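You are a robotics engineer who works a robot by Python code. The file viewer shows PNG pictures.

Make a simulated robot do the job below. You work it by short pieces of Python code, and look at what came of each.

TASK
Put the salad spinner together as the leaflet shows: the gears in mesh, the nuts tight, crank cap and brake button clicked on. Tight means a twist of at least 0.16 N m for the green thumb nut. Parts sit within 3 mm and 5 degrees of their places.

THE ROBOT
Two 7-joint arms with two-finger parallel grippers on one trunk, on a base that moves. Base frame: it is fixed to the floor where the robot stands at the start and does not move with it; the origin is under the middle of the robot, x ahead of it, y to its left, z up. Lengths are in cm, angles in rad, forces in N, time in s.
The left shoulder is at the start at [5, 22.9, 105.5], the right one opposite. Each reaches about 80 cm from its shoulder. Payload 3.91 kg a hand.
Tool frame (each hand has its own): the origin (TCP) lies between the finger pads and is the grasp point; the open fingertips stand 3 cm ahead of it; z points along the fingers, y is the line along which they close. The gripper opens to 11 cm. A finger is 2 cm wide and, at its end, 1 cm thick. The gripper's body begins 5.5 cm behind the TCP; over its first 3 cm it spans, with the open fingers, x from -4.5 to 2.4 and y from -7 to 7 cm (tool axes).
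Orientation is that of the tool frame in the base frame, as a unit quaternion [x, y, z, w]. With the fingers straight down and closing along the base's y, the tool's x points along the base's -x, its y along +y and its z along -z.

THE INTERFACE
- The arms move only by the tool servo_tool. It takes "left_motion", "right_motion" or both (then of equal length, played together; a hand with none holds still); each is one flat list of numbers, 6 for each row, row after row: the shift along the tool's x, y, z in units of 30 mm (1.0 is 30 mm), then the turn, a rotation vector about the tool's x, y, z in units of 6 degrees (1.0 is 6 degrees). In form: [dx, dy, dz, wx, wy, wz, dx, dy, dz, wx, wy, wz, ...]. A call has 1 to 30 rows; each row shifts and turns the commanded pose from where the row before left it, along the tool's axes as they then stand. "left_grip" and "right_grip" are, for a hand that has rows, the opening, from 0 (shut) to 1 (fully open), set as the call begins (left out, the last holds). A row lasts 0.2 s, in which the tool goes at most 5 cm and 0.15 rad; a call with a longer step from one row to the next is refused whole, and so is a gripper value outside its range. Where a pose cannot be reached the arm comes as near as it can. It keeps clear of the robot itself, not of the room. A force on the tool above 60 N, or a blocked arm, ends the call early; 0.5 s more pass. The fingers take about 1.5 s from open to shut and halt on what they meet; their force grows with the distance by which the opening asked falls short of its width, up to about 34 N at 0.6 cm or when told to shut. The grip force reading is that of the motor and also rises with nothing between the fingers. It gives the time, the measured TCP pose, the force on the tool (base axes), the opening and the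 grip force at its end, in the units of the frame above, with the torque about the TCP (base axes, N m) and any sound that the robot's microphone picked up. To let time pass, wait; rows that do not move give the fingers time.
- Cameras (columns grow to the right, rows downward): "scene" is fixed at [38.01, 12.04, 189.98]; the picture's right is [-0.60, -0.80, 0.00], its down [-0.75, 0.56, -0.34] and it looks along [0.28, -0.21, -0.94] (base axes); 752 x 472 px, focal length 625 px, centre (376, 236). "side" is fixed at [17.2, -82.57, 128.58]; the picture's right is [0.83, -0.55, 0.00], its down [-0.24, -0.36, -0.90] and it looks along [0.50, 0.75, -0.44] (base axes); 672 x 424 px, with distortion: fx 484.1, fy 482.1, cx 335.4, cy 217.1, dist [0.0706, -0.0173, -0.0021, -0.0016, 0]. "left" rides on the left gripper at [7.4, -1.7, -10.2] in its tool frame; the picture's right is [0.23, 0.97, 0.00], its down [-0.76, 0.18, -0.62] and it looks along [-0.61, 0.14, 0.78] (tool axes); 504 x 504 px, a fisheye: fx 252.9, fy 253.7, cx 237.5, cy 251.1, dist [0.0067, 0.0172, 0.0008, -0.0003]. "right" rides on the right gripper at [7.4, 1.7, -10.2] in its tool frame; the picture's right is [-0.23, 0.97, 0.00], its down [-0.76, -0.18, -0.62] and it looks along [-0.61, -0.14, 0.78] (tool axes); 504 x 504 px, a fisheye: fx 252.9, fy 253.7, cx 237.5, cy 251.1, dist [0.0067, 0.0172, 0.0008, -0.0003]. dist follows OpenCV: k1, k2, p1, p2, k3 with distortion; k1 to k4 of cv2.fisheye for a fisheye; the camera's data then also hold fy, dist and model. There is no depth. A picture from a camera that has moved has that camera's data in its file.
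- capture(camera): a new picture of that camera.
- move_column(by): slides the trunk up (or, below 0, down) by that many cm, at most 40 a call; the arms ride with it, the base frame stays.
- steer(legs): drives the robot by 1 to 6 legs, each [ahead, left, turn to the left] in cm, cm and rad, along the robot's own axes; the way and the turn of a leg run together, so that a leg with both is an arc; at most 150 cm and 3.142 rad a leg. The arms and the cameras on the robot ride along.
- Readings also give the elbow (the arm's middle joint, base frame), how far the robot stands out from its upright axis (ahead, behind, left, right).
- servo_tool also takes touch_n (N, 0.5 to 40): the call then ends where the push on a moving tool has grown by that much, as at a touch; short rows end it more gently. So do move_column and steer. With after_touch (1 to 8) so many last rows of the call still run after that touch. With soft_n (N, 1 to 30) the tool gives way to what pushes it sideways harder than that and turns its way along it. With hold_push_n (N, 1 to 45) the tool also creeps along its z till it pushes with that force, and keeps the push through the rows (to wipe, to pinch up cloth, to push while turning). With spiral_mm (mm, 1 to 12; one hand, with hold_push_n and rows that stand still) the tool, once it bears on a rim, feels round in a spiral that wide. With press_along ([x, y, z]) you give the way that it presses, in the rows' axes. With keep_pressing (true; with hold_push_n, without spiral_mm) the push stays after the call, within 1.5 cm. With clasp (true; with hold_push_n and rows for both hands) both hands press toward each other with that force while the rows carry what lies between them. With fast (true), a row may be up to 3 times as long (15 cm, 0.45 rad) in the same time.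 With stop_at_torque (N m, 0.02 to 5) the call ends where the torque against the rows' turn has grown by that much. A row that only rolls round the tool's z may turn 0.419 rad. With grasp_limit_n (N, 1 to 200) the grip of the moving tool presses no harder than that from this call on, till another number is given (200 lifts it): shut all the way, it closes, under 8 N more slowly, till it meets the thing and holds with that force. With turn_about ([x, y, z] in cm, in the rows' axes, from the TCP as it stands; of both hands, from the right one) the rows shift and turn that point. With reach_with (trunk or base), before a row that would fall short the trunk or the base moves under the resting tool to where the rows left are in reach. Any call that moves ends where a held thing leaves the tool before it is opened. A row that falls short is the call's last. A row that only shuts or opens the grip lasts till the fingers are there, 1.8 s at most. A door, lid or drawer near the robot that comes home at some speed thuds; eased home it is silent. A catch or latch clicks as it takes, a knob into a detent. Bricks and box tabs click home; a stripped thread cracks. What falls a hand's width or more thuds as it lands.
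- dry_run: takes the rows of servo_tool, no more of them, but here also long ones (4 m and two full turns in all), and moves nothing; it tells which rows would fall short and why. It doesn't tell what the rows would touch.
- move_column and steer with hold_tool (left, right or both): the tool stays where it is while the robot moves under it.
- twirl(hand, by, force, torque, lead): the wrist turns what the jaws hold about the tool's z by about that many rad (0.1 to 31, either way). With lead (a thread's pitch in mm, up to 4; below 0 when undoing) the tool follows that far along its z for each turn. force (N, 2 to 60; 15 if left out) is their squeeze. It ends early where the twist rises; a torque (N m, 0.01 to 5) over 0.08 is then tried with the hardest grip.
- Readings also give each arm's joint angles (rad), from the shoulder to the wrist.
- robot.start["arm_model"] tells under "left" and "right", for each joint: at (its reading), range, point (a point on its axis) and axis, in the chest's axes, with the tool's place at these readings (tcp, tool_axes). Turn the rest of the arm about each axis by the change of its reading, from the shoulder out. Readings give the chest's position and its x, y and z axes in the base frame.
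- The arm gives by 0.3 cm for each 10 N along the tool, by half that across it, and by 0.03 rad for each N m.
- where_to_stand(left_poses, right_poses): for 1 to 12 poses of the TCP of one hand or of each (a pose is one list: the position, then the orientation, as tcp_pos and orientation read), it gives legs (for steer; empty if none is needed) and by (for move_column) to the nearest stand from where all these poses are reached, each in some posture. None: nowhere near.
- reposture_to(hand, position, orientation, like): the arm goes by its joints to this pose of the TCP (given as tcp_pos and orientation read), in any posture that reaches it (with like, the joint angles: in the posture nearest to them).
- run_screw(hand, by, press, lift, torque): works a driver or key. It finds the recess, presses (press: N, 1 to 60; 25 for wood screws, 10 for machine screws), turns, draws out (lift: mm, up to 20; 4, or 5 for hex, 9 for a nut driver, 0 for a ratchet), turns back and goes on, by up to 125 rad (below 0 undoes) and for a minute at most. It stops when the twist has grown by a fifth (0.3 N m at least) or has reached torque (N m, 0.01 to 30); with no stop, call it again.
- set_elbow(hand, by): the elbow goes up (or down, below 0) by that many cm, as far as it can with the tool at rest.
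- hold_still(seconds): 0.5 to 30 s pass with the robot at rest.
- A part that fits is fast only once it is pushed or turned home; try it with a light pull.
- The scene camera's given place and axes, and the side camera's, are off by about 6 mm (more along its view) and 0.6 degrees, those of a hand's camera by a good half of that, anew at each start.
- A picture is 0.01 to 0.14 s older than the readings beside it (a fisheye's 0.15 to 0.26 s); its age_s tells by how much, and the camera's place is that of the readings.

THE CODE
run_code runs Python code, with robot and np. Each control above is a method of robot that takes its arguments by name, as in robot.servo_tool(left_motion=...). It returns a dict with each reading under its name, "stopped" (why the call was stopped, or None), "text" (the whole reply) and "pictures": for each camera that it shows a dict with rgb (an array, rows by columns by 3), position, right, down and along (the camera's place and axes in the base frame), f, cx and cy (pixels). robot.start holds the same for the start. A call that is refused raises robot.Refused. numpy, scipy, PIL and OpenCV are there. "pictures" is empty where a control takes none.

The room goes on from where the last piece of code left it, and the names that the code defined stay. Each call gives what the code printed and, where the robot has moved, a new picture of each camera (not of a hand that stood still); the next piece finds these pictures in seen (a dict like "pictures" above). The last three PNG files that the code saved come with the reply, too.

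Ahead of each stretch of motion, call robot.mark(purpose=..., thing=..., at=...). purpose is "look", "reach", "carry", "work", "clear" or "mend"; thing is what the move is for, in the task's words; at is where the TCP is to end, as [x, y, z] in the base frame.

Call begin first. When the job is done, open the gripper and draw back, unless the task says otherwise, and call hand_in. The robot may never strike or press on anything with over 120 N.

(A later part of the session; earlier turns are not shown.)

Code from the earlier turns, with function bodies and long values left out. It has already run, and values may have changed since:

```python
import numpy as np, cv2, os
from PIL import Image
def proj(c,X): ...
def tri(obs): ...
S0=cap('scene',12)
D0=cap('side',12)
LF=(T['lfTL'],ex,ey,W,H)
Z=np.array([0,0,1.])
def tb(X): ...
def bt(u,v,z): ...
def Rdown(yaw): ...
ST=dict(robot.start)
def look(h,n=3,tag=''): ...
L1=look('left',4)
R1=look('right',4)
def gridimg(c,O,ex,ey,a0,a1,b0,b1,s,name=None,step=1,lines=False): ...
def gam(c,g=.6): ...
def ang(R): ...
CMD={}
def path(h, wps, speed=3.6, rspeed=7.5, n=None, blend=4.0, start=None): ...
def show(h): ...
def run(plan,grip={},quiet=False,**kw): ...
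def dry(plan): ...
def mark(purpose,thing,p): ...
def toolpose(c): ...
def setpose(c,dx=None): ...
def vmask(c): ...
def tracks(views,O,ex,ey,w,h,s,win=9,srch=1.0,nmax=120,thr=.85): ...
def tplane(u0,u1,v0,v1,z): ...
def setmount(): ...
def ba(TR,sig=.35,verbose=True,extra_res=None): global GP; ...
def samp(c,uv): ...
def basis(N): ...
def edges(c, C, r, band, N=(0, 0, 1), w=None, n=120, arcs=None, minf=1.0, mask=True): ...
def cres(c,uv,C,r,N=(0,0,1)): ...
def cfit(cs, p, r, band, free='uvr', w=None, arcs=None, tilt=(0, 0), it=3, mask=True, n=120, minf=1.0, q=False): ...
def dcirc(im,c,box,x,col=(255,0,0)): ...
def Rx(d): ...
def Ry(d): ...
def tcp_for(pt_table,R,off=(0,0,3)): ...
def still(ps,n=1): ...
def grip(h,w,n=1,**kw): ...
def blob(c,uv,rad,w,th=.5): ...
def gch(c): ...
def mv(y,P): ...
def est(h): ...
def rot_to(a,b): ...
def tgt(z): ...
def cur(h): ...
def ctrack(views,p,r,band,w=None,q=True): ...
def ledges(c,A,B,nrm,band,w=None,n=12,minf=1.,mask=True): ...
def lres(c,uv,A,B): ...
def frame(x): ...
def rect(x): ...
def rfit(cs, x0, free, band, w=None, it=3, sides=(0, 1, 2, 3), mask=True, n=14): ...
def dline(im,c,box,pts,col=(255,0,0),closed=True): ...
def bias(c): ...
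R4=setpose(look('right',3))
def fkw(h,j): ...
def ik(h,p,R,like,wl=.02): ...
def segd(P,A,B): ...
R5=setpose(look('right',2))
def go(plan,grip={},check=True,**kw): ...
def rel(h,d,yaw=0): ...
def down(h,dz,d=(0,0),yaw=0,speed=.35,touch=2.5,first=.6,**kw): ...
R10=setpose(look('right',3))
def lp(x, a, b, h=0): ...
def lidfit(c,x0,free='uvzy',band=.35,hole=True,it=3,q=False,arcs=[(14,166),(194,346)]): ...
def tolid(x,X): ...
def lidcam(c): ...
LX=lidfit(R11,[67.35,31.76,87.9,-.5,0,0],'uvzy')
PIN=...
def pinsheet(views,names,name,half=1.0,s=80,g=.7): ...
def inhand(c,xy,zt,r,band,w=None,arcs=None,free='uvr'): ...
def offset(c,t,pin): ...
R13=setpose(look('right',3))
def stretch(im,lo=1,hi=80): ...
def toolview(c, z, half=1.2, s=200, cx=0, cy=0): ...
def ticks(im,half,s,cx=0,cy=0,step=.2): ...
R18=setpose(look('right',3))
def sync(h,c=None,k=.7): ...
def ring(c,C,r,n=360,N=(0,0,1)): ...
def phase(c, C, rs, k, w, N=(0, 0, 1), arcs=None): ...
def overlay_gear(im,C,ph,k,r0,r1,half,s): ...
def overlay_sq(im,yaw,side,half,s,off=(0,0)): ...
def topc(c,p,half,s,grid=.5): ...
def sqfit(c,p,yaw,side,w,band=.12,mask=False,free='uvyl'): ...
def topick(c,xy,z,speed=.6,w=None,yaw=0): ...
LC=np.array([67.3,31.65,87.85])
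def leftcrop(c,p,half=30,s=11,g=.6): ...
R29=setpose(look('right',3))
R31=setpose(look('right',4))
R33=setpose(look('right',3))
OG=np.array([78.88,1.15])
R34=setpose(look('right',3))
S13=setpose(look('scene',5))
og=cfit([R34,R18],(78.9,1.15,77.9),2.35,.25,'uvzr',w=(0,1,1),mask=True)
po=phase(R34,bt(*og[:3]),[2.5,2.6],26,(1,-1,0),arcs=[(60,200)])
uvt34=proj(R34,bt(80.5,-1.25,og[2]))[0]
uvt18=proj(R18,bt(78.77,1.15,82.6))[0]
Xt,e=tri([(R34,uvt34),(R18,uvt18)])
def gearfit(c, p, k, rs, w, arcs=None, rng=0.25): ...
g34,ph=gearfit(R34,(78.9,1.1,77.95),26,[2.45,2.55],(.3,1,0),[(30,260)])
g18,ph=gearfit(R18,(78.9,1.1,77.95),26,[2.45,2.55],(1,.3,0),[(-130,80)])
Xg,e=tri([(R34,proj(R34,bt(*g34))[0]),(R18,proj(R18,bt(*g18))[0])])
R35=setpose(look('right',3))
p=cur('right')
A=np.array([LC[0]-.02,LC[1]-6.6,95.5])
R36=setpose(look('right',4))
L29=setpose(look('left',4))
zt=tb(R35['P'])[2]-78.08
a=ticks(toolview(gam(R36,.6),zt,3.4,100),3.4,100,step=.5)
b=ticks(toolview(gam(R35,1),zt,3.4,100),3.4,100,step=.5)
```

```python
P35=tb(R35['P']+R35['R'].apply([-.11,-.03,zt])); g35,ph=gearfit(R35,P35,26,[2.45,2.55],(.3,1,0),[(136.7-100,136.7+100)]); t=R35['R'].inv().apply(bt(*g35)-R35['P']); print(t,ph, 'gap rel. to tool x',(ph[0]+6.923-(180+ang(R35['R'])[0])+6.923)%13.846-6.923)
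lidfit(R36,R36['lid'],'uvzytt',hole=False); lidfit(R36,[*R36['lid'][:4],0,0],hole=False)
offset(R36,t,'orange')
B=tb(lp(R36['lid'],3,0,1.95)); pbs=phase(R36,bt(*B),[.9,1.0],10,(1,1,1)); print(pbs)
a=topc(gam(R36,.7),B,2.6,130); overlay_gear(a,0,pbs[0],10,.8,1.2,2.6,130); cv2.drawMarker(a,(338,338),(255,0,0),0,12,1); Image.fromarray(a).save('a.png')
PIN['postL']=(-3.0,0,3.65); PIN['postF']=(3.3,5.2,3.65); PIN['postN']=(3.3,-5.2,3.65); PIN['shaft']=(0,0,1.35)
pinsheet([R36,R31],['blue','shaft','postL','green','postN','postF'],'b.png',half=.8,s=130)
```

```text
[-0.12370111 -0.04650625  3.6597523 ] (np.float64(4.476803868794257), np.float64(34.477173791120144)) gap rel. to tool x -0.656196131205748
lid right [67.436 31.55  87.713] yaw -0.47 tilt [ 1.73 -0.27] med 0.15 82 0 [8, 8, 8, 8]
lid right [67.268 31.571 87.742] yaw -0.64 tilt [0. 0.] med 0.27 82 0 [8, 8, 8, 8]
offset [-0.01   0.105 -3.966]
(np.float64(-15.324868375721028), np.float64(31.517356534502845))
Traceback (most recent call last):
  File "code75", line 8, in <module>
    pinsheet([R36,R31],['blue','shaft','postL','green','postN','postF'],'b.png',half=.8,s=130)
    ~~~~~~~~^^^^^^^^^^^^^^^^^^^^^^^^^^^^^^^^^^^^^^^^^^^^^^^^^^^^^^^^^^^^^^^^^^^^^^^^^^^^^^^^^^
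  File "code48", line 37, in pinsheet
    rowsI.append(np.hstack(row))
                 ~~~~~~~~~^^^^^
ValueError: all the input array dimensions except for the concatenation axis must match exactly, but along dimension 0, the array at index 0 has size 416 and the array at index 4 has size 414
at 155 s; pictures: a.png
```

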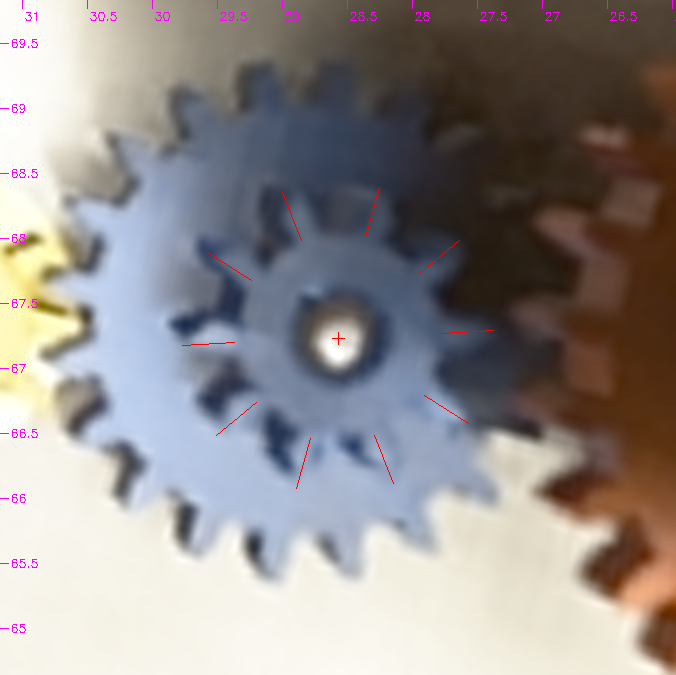

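```python
def plane_img(c,O,ex,ey,w,h,s,interp=cv2.INTER_CUBIC):
    gx,gy=np.meshgrid((np.arange(int(round(w*s)))+.5)/s,(np.arange(int(round(h*s)))+.5)/s)
    X=np.array(O)+gx[...,None]*np.array(ex)+gy[...,None]*np.array(ey)
    uv=proj(c,X.reshape(-1,3)).reshape(gx.shape+(2,)).astype(np.float32)
    return cv2.remap(c['rgb'],uv[...,0],uv[...,1],interp)
r=down('right',2.5,(-.01,.09),-1.0,speed=.27,touch=5,first=.2)
R37=setpose(look('right',4)); lidfit(R37,LX,hole=False); offset(R37,t,'orange'); L30=setpose(look('left',4))
a=ticks(toolview(gam(R37,.5),zt,3,110,cx=2),3,110,cx=2,step=.5)
b=leftcrop(L30,(67.3,27,89.5)); Image.fromarray(np.hstack([a[:660],b[:660]])).save('a.png')
```

```text
right cmd [67.27 25.14 93.31] -91.0 [0. 0.] | meas [67.25 25.07 93.28] -90.76 [-0.03  0.16] | fk [67.09 25.08 93.28] -90.61 [-0.01  0.16] | F [-0.   0.6  0.2] T [0.01 0.03 0.  ] w 1.3 gf 15.4 j [1.73, 0.127, -1.504, 1.695, -1.403, 1.634, 0.014]
t 158.0
   > right joints allow a turn about the tool's z of: [3.665, -2.967]
   > stopped in row 12 (right hand): the force on the tool changed by as much as was asked; the commanded pose now lies on the row's line, as far along as the tool got
lid right [67.21  31.635 87.734] yaw -0.77 tilt [0. 0.] med 0.22 76 0 [8, 8, 8, 8]
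offset [-0.012  0.041 -1.896]
at 158 s; pictures: scene, right, side, a.png
```

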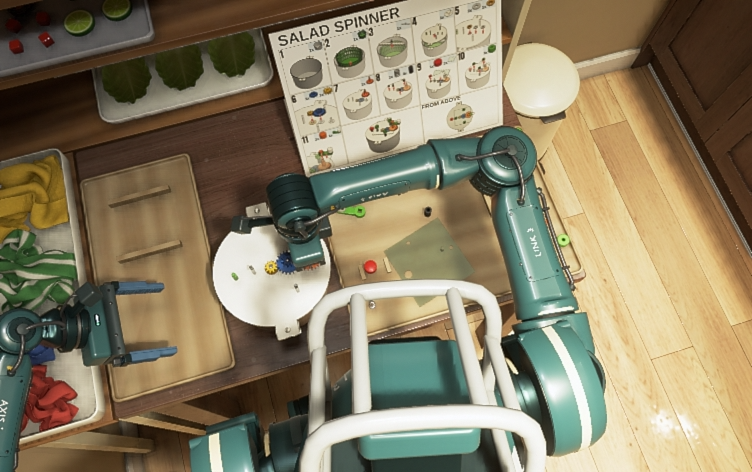

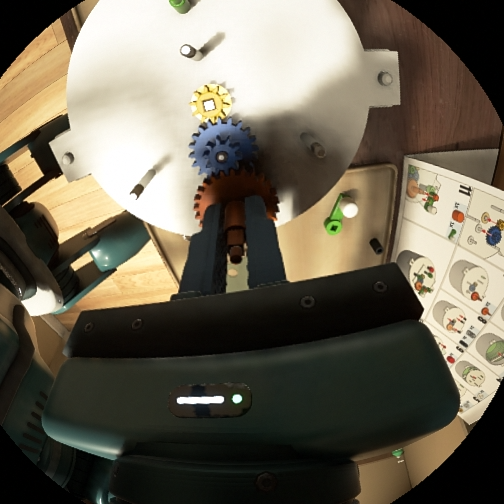

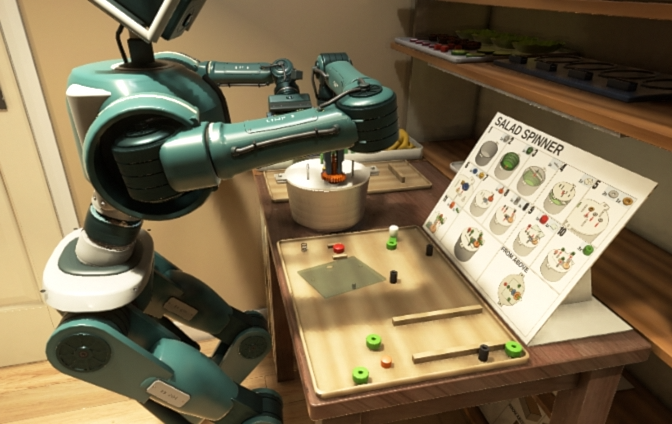

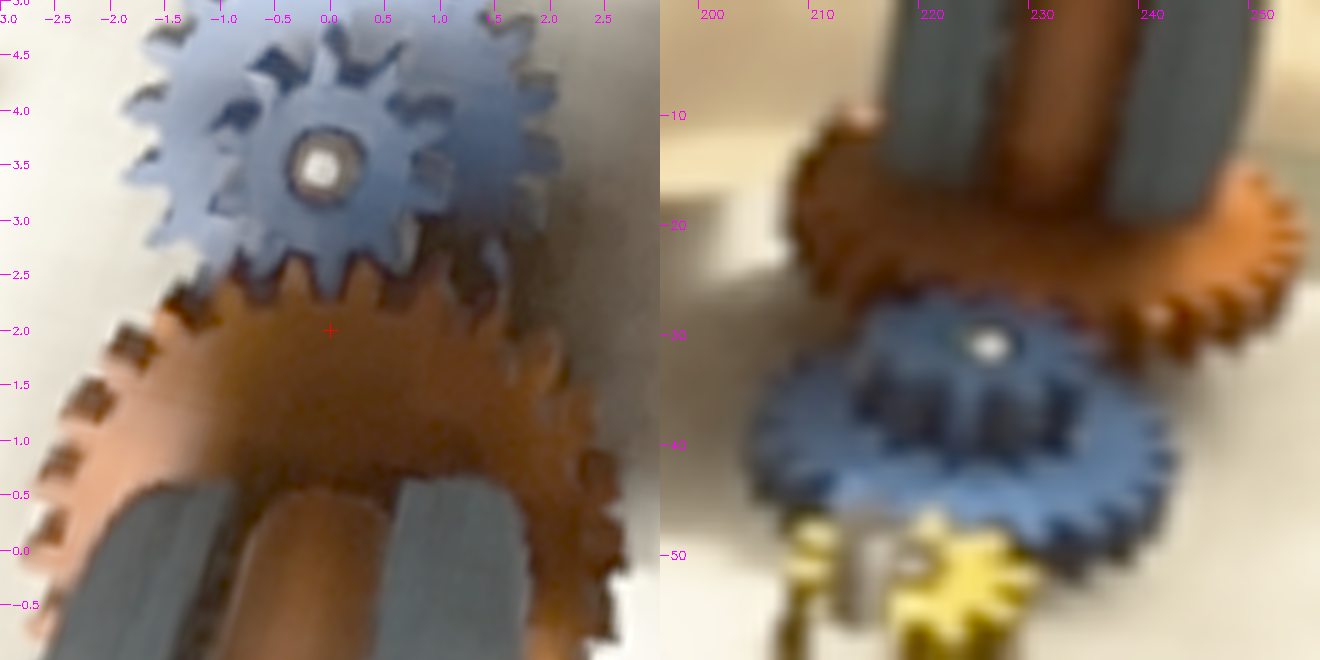

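```python
def sheet(items,name,half=1.6,s=70,g=.6):
    rowsI=[np.hstack([topc(gam(c,g),p,half,s) for c in cs]) for p,cs in items]; W=max(r.shape[1] for r in rowsI)
    Image.fromarray(np.vstack([np.pad(r,((0,0),(0,W-r.shape[1]),(0,0))) for r in rowsI])).save(name)
sheet([((73.1,.85,78.6),[R34,R18,R10,R29,S13]),((83.8,8.5,78.6),[R34,R4,L1,R36,S13]),((79.2,-21.9,78.6),[R5,R13,R1,D0,S13]),((58.7,16.6,78.3),[R4,L1,R1,D0,S13])],'a.png',half=1.6,s=85)
e=D0['right']; ims=[gridimg(D0,bt(*p,0),e,-Z,-2,2,-80.5,-75,80,None,.5) for p in((73.1,.85),(58.7,16.6),(65.8,14.6),(64.3,-19.9),(63.9,-15.76))]; Image.fromarray(np.hstack(ims)).save('b.png')
```

```text
at 158 s; pictures: a.png, b.png
```

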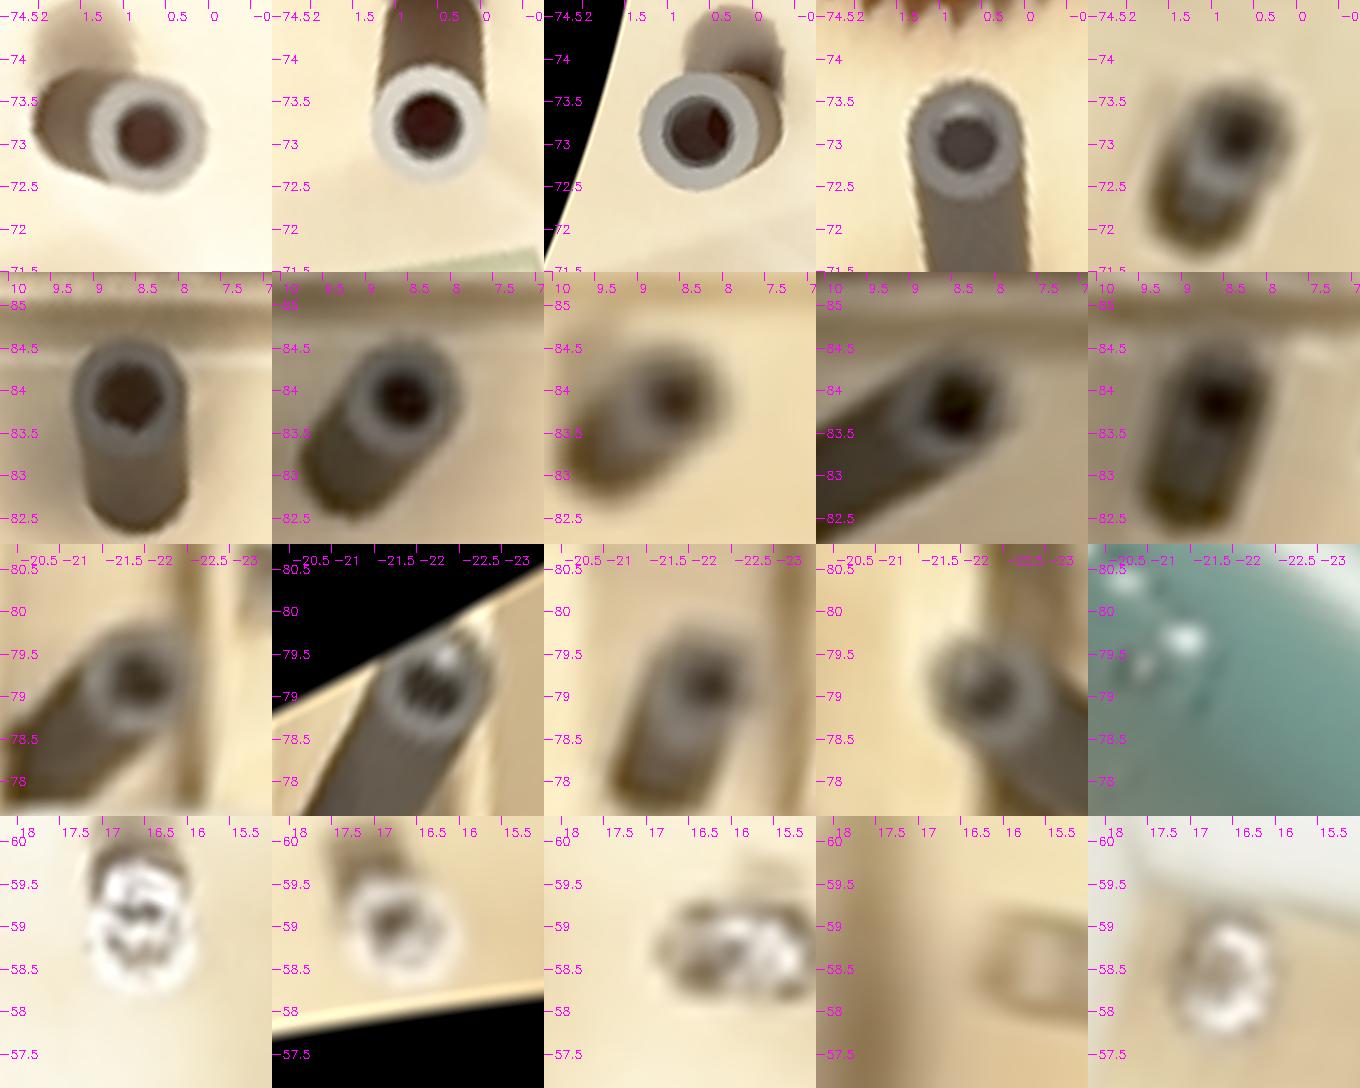

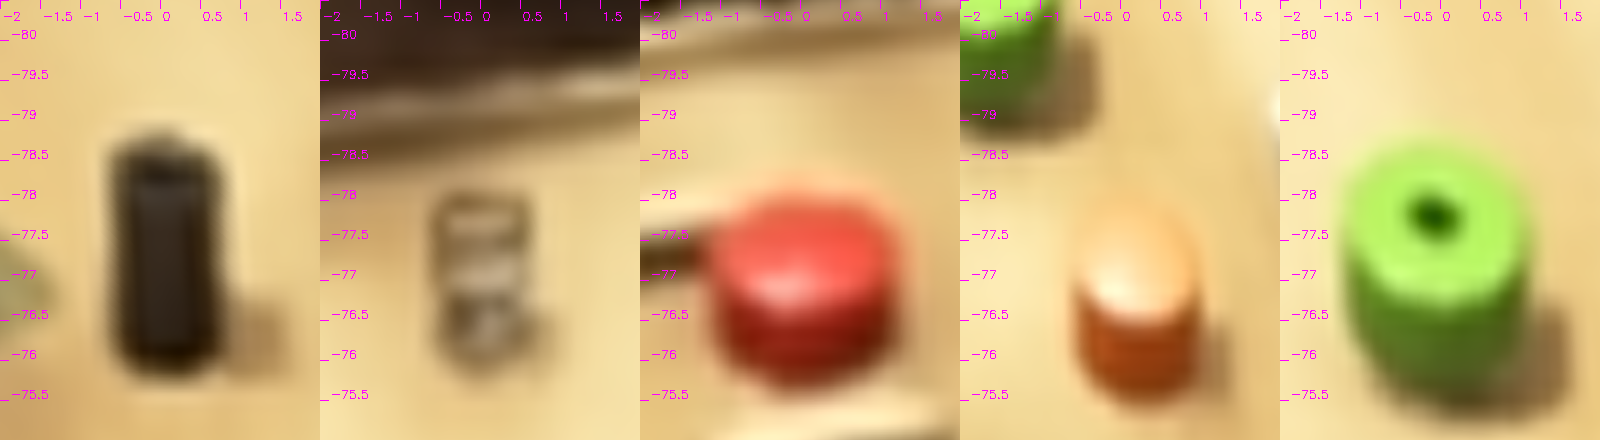

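```python
SP={'B':(73.13,.68),'A':(83.9,8.6),'C':(79.15,-21.9)}; ZS=78.5
def spacer_pick(nm,via,w=2.4):
    xy=SP[nm]; mark('reach','spacer',(xy[0],xy[1],80.5))
    go({'right':still(path('right',via+[((xy[0],xy[1]+.5,88),None),((xy[0],xy[1],82.8),Rdown(-90))],speed=3.9,blend=4),3)},{'right':w})
    c=setpose(look('right',3)); sync('right',c)
    x=cfit([c],(xy[0],xy[1],ZS),.68,.3,'uv',w=(1,1,1),arcs=[(-175,-5)],mask=False); h=cfit([c],x[:3],.36,.15,'uvr',w=(1,1,1),mask=False)
    im=topc(gam(c,.6),h[:3],1.6,150); cv2.circle(im,(240,240),int(.68*150),(255,0,0),1); cv2.circle(im,(240,240),int(h[3]*150),(255,0,0),1); Image.fromarray(im).save('a.png')
    return c,h
p=cur('right'); mark('clear','orange gear',p+[0,0,6])
r=grip('right',2.4,quiet=True,n=2)
c,h=spacer_pick('B',[(p+[0,0,8.5],CMD['right'][1]),((70,14,99),None)])
L31=setpose(look('left',3)); S14=setpose(look('scene',4))
Image.fromarray(np.hstack([topc(S14,(67.3,28,89.6),6,55,1),leftcrop(L31,(67.3,27,89.5))])).save('b.png')
```

```text
right cmd [73.13  0.68 82.8 ] -90.0 [0. 0.] | meas [73.12  0.6  82.69] -90.25 [0.04 0.25] | fk [73.17  0.68 82.73] -90.17 [0.08 0.25] | F [-0.4 -0.5 -1. ] T [-0.02 -0.01  0.02] w 2.42 gf 0.0 j [1.484, 0.841, -1.571, 1.904, -1.646, 1.524, -0.508]
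t 162.2 stopped None chest [ 29.87  20.25 105.09]
   > left_mean force: [0.45, 0.03, 0.21]
   > right_mean force: [0.01, -0.2, -0.01]
   > right joints allow a turn about the tool's z of: [3.491, -2.443]
circle [73.014  0.653 78.5  ] r 0.68 tilt [0. 0.] n [57] med 0.09
circle [73.008  0.663 78.5  ] r 0.411 tilt [0. 0.] n [120] med 0.09
at 162 s; pictures: scene, right, side, a.png, b.png
```

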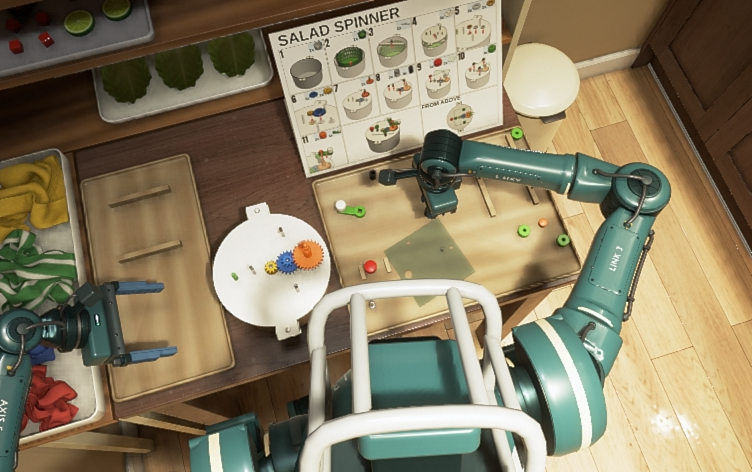

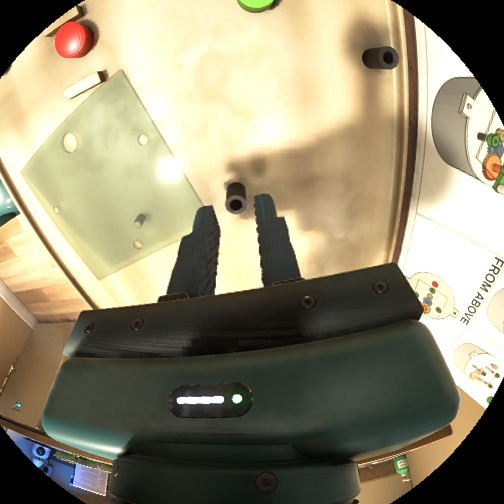

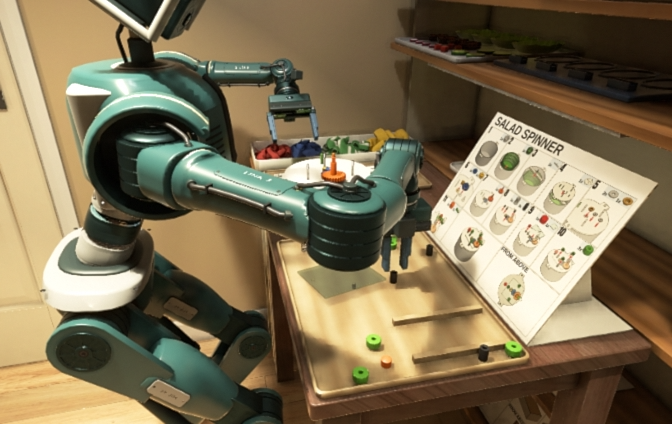

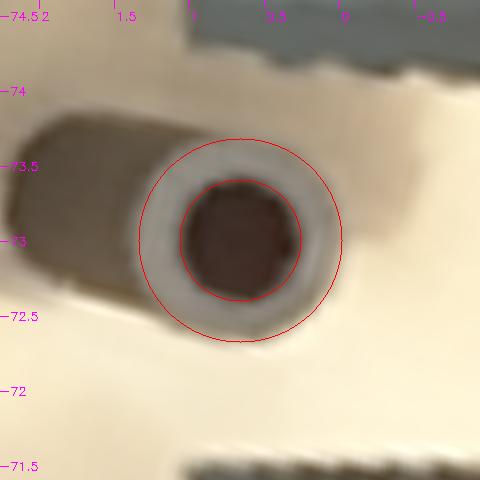

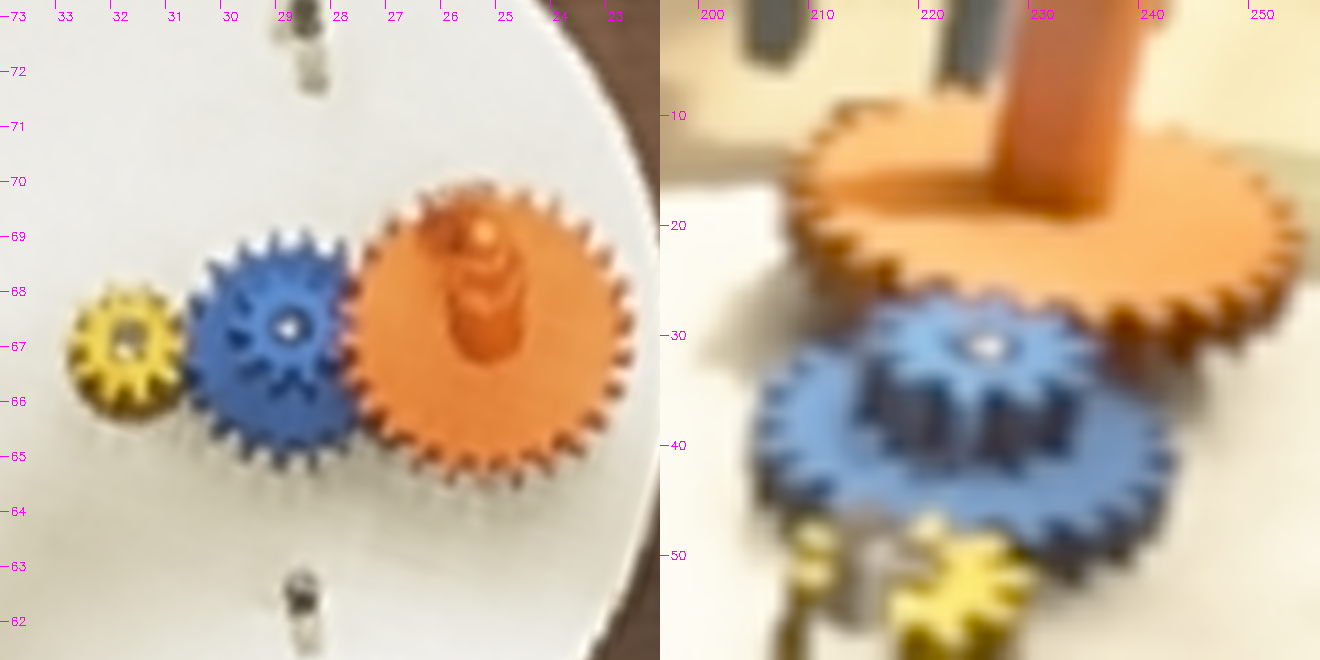

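```python
R38=c; hB=h
cv=rfit([R38,R34,S14,R4,R29,R1,D0],[63.35,4.0,77.4,14.8,-.025,.09,12.6,12.2],'uvzytlw',.4)
for P in rect(cv)[0]: print(tb(P).round(2))
O,Rc_=frame(cv)
def cview(c,x,half=7.5,s=45,dz=0):
    O,R=frame(x); return gridimg(c,O+R.apply([0,0,dz]),-R.apply([0,1,0]),-R.apply([1,0,0]),-half,half,-half,half,s,None,1)
Image.fromarray(np.vstack([np.hstack([cview(R38,cv),cview(R34,cv)]),np.hstack([cview(R29,cv),cview(S0,cv)])])).save('a.png')
```

```text
rect [63.488  3.747 77.388] yaw 14.32 tilt [-1.72  6.01] size [12.95 12.45] med 0.21 [14, 14, 9, 12, 0, 2, 14, 14, 14, 14, 14, 14, 14, 11, 0, 9, 0, 9, 14, 4, 14, 14, 14, 14, 14, 14, 14, 14]
[68.23 11.35 76.73]
[55.69  8.14 76.69]
[58.75 -3.85 78.04]
[71.29 -0.65 78.08]
at 162 s; pictures: a.png
```

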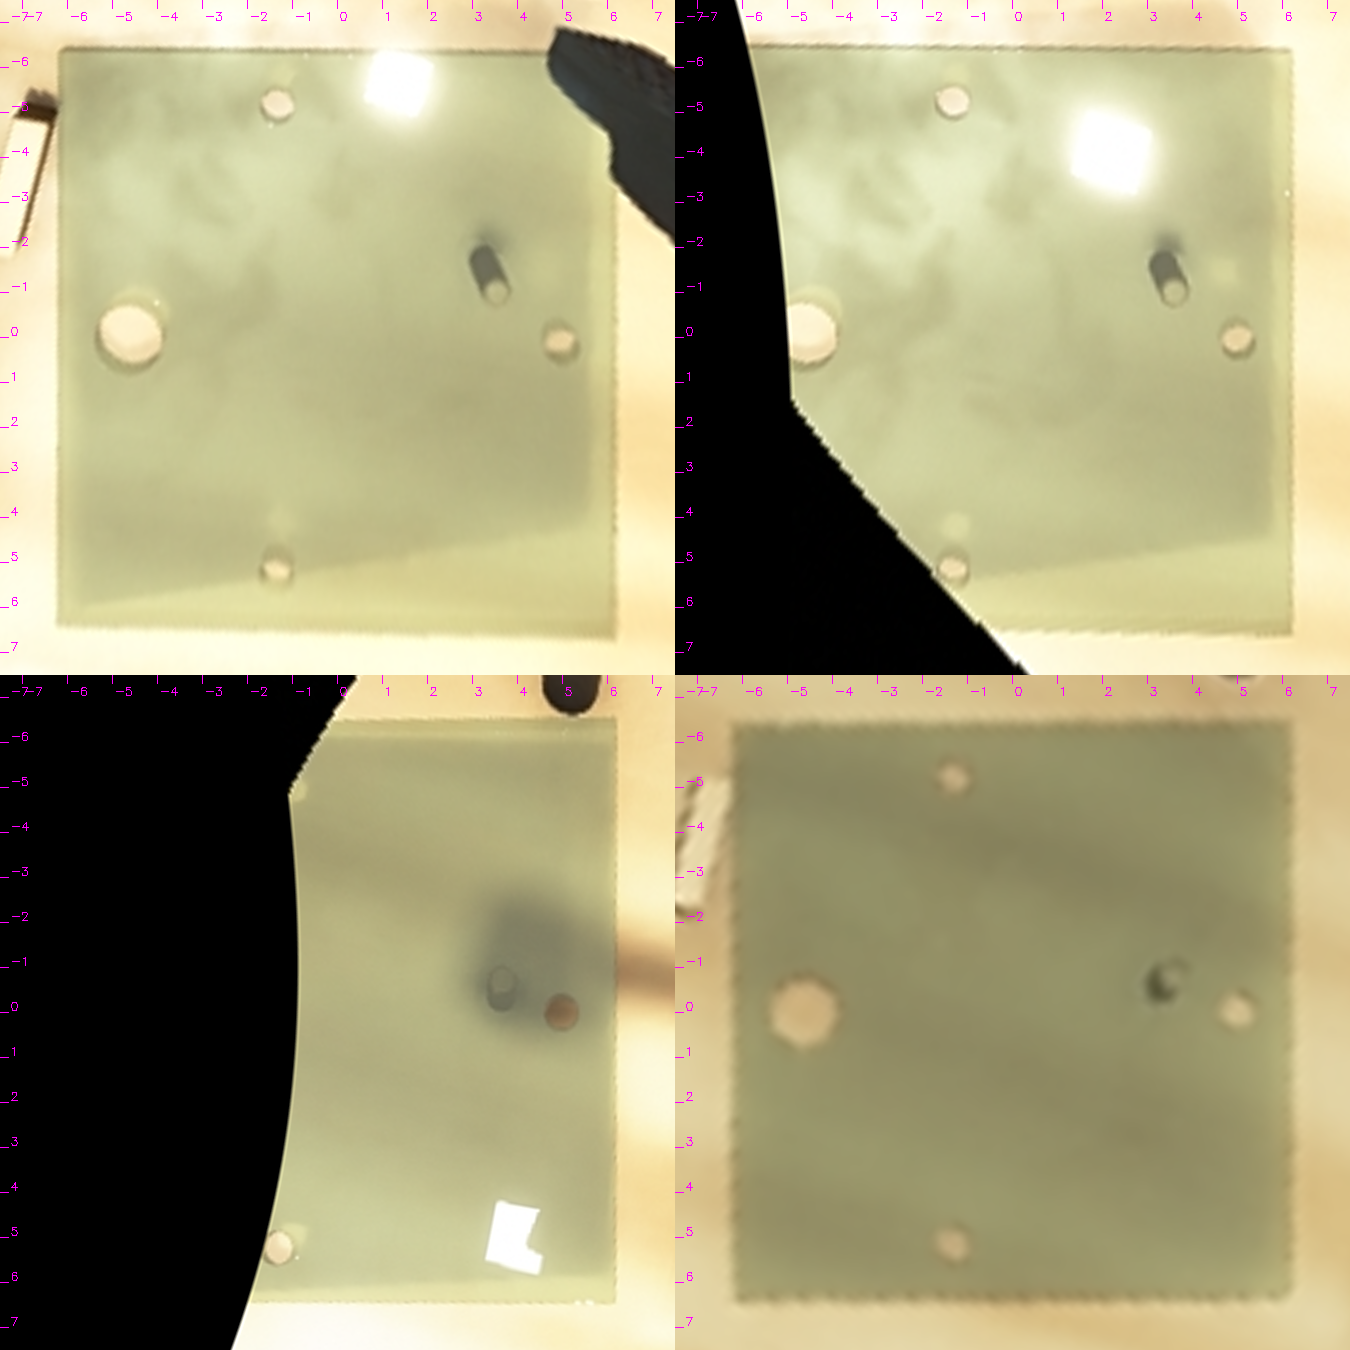

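```python
def leaf(c,x0,y0,w,h,s=70): return plane_img(c,LF[0]+LF[1]*x0+LF[2]*y0,LF[1],LF[2],w,h,s)
a=np.hstack([leaf(R34,11.5,20.5,11,9.5),leaf(R38,11.5,20.5,11,9.5)]); b=np.hstack([leaf(R18,27,20.5,11,9.5),leaf(R38,27,20.5,11,9.5)])
Image.fromarray(np.vstack([a,b])).save('a.png')
a=np.hstack([leaf(R4,24.5,11.5,9,9.5,80),leaf(R34,24.5,11.5,9,9.5,80)]); Image.fromarray(a).save('b.png')
```

```text
at 162 s; pictures: a.png, b.png
```

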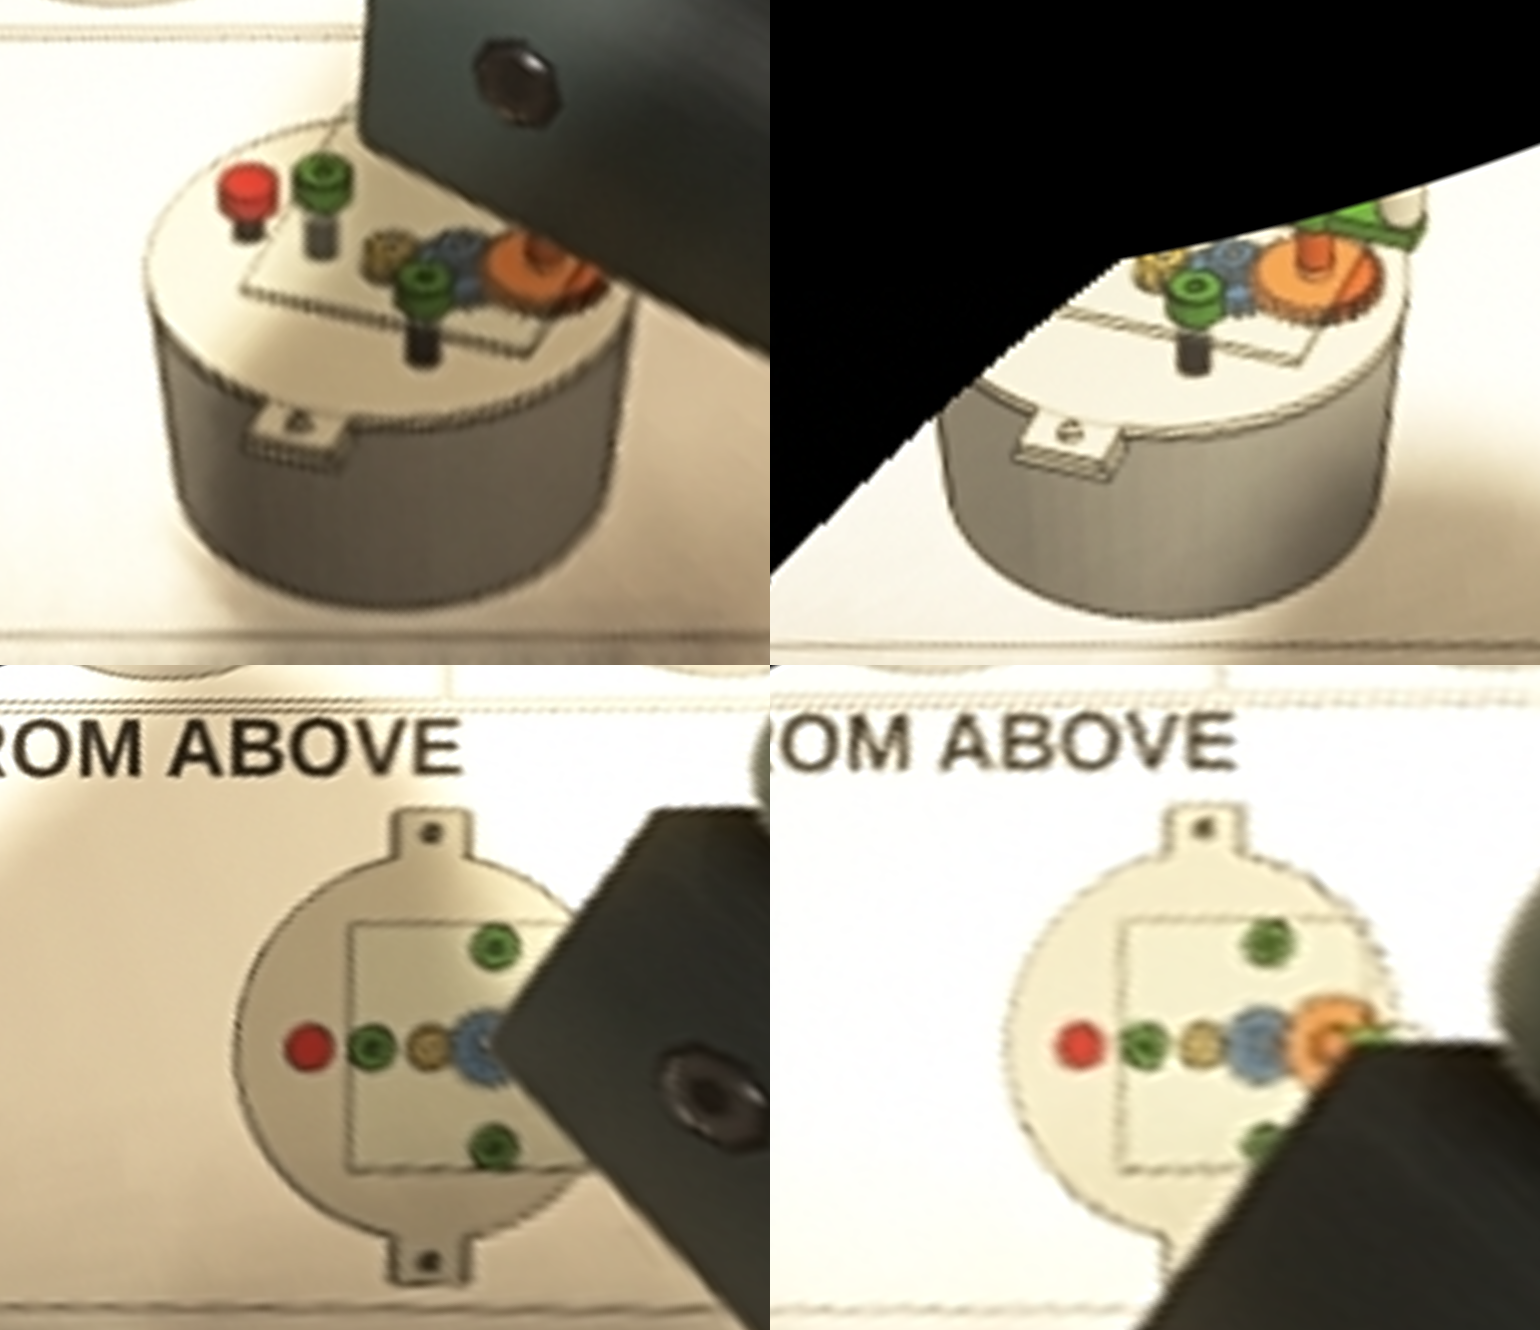

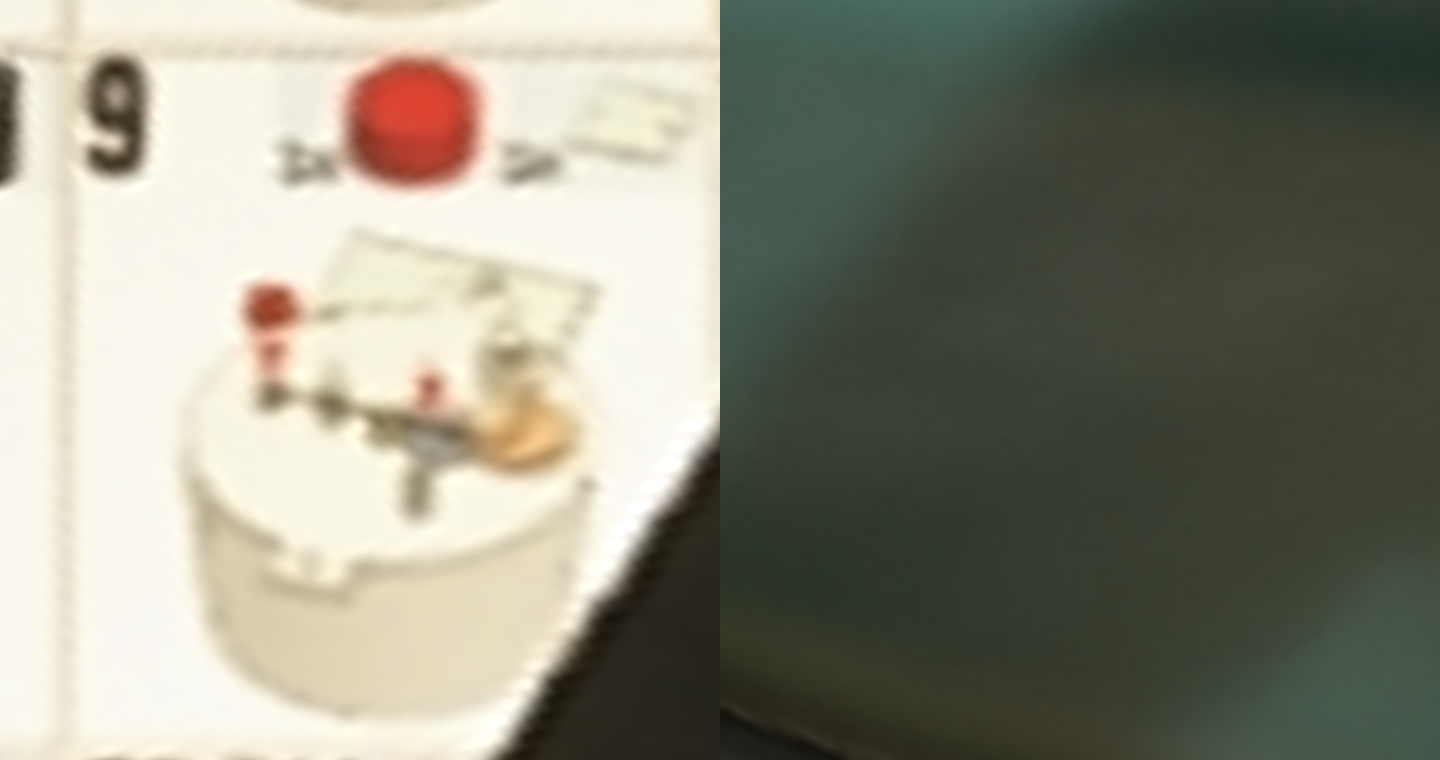

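```python
def spacer_grab(c,h,**kw):
    topick(c,h,80.55,**kw); r=grip('right',0,grasp_limit_n=12); assert 1.15<ST['right_grip_width']<1.5
    c2=setpose(look('right',3)); zt=tb(c2['P'])[2]-ZS
    t,x=inhand(c2,(0,0),zt,.41,.2,(1,1,1)); return c2,t
def to_post(pin,via,zh,t,psi=-90):
    a,b=PIN[pin][:2]; T_=tb(lp([67.25,31.62,87.78,-.5,0,0],a,b)); off=tb(Rdown(psi).apply([t[0],t[1],0])); A=np.array([T_[0]-off[0],T_[1]-off[1],zh])
    go({'right':still(path('right',via(A)+[(A+[0,0,1.0],Rdown(psi)),(A,Rdown(psi))],speed=3.9,blend=4),3)})
    c=setpose(look('right',4)); lidfit(c,LX,hole=False); return c,offset(c,t,pin)
c2,t=spacer_grab(R38,hB,w=1.72,yaw=14.3,speed=.45)
sync('right',k=.5); p=cur('right'); mark('carry','spacer',(72.45,28.3,92))
c3,d=to_post('postF',lambda A:[(p+[0,0,9],CMD['right'][1]),((74,13,98),None),(A+[.5,-4,2.5],None)],96.1,t)
inhand(c3,t[:2],t[2],.41,.15,(1,1,1))
a=ticks(toolview(gam(c2,.6),t[2],2,150),2,150,step=.5); b=ticks(toolview(gam(c3,.5),t[2],2,150),2,150,step=.5); Image.fromarray(np.hstack([a,b])).save('a.png')
pinsheet([c3],['blue','shaft','postL','green','postN','postF'],'b.png',half=.8,s=130)
```

```text
right cmd [73.03  0.66 80.58] -75.7 [0. 0.] | meas [73.13  0.72 80.5 ] -75.65 [-0.15  0.21] | fk [73.02  0.69 80.49] -75.68 [-0.08  0.27] | F [-0.1 -0.   0.1] T [0.02 0.01 0.01] w 1.33 gf 10.0 j [1.443, 0.838, -1.592, 1.897, -1.686, 1.485, -0.761]
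t 165.5 stopped None chest [ 29.87  20.25 105.09]
   > left_mean force: [0.1, -0.09, 0.14]
   > right_mean force: [-0.05, 0.14, -0.15]
   > right joints allow a turn about the tool's z of: [3.665, -2.094]
in hand [-0.078 -0.029  2.02 ] r 0.4
right cmd [72.45 28.35 96.1 ] -90.0 [0. 0.] | meas [72.56 28.29 96.3 ] -89.93 [-0.38  0.26] | fk [72.5  28.27 96.22] -90.0 [-0.36  0.22] | F [-0.4  0.6  0.4] T [ 0.03 -0.01  0.04] w 1.33 gf 10.3 j [1.765, -0.01, -1.475, 1.354, -1.393, 1.7, -0.19]
t 169.0 stopped None chest [ 29.78  20.19 104.79]
   > left_mean force: [0.0, 0.0, 0.2]
   > right_mean force: [-0.11, 0.44, 0.0]
   > right joints allow a turn about the tool's z of: [3.665, -2.793]
lid right [67.249 31.64  87.797] yaw -0.3 tilt [0. 0.] med 0.13 117 0 [8, 8, 8, 8]
offset [-0.053  0.073 -6.429]
in hand [-0.19  -0.039  2.02 ] r 0.546
at 169 s; pictures: scene, right, side, a.png, b.png
```

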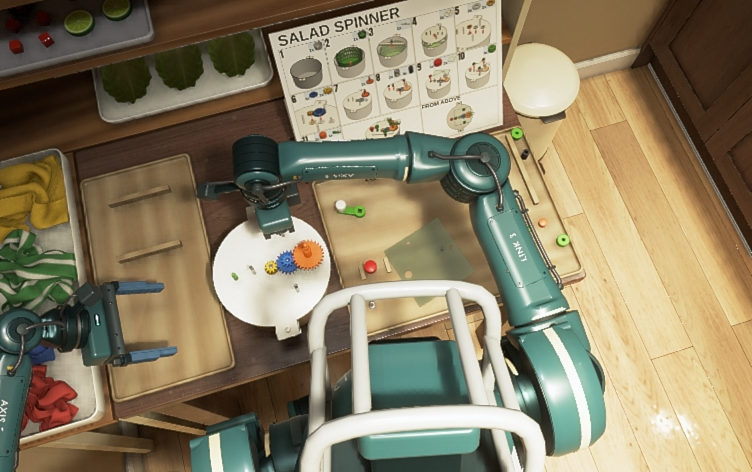

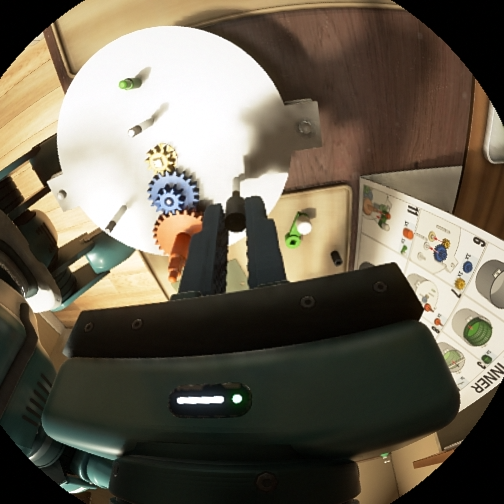

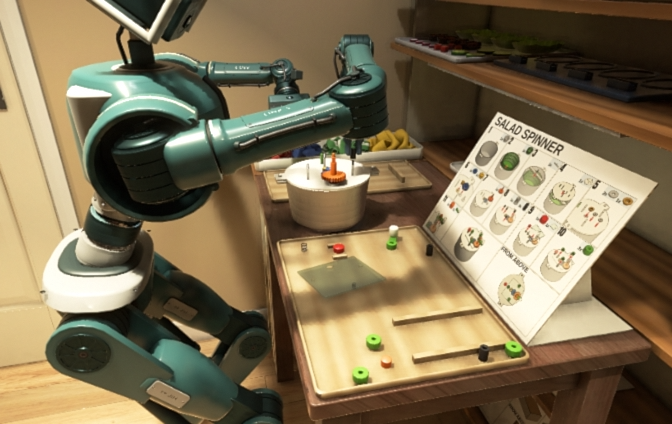

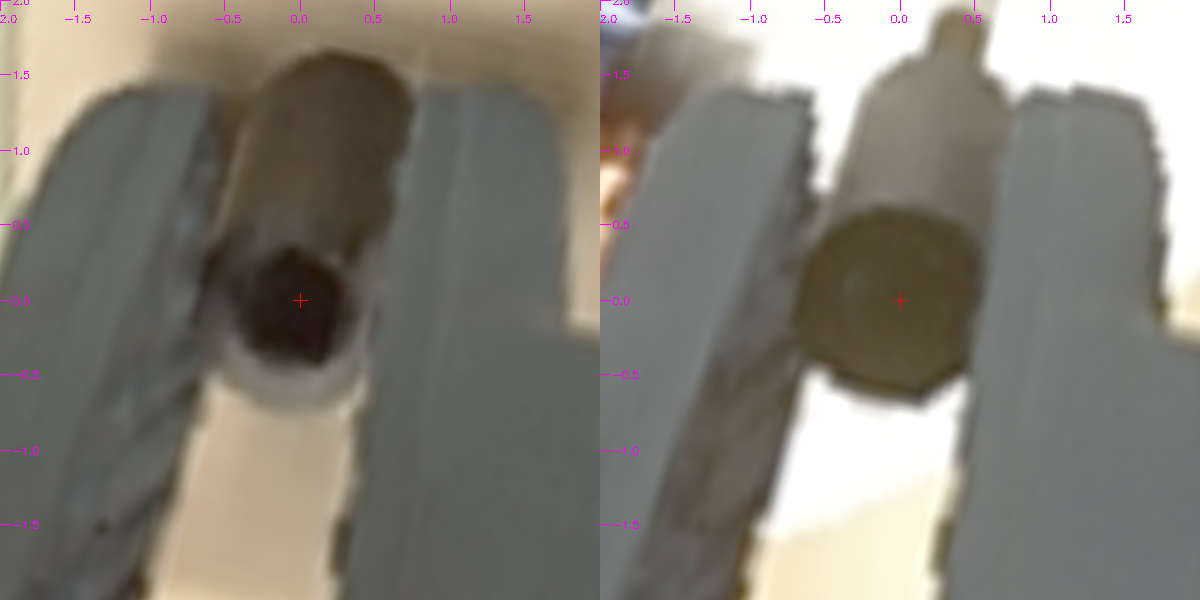

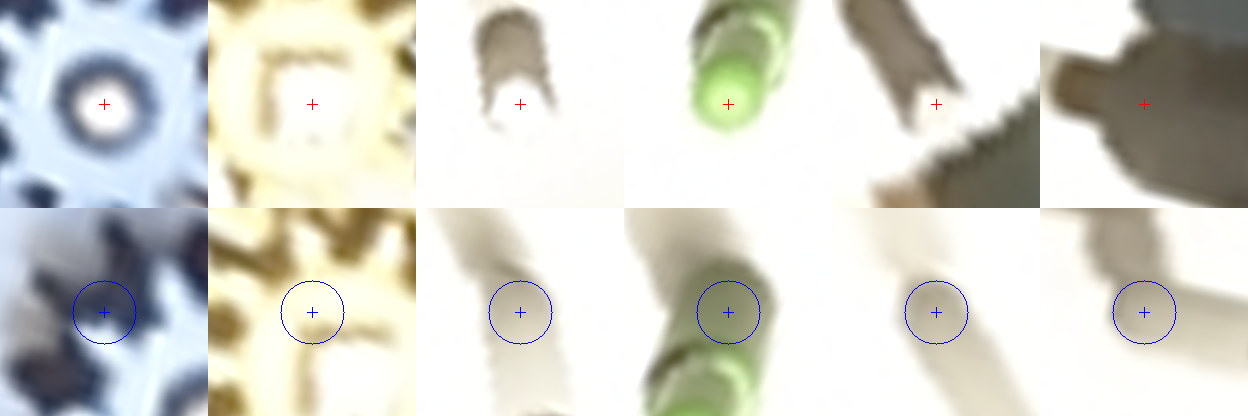

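```python
print(d,t); show('right'); show('left')
import inspect
print(SP)
```

```text
[-0.05328681  0.07338217 -6.42867049] [-0.07775989 -0.02942475  2.02012732]
right cmd [72.45 28.35 96.1 ] -90.0 [0. 0.] | meas [72.56 28.29 96.3 ] -89.93 [-0.38  0.26] | fk [72.5  28.27 96.22] -90.0 [-0.36  0.22] | F [-0.4  0.6  0.4] T [ 0.03 -0.01  0.04] w 1.33 gf 10.3 j [1.765, -0.01, -1.475, 1.354, -1.393, 1.7, -0.19]
left cmd [63. 52. 93.] 90.0 [ -0.   -43.89] | meas [63.02 51.89 92.69] 89.9 [  0.5  -44.09] | fk [62.88 51.84 92.66] 89.85 [  0.33 -44.13] | F [-0.8  1.1  0.6] T [-0.01 -0.01 -0.02] w 9.79 gf 0.0 j [1.803, 1.681, -1.785, 1.997, -0.74, 1.335, -1.342]
{'B': (73.13, 0.68), 'A': (83.9, 8.6), 'C': (79.15, -21.9)}
at 169 s; pictures: none, as the robot has not moved
```

```python
mark('carry','spacer',(72.4,28.42,91.95))
r=down('right',4.6,d[:2],speed=.35,touch=4,first=.3)
print(r['stopped'])
c=setpose(look('right',3)); lidfit(c,LX,hole=False); offset(c,t,'postF')
Image.fromarray(c['rgb']).save('a.png')
```

```text
right cmd [72.4  28.43 92.03] -90.0 [0. 0.] | meas [72.45 28.53 92.03] -89.93 [-0.38  0.26] | fk [72.42 28.39 91.97] -89.98 [-0.33  0.16] | F [ 0.1 -0.1  0.1] T [-0.01  0.02  0.  ] w 1.33 gf 9.7 j [1.698, -0.003, -1.527, 1.393, -1.447, 1.634, -0.173]
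t 173.0
   > right joints allow a turn about the tool's z of: [3.142, -2.793]
   > stopped in row 18 (right hand): the force on the tool changed by as much as was asked; the commanded pose now lies on the row's line, as far along as the tool got
stopped in row 18 (right hand): the force on the tool changed by as much as was asked; the commanded pose now lies on the row's line, as far along as the tool got
lid right [67.209 31.78  87.757] yaw -0.26 tilt [0. 0.] med 0.15 115 0 [8, 8, 8, 8]
offset [-0.025  0.027 -2.221]
at 173 s; pictures: scene, right, side, a.png
```

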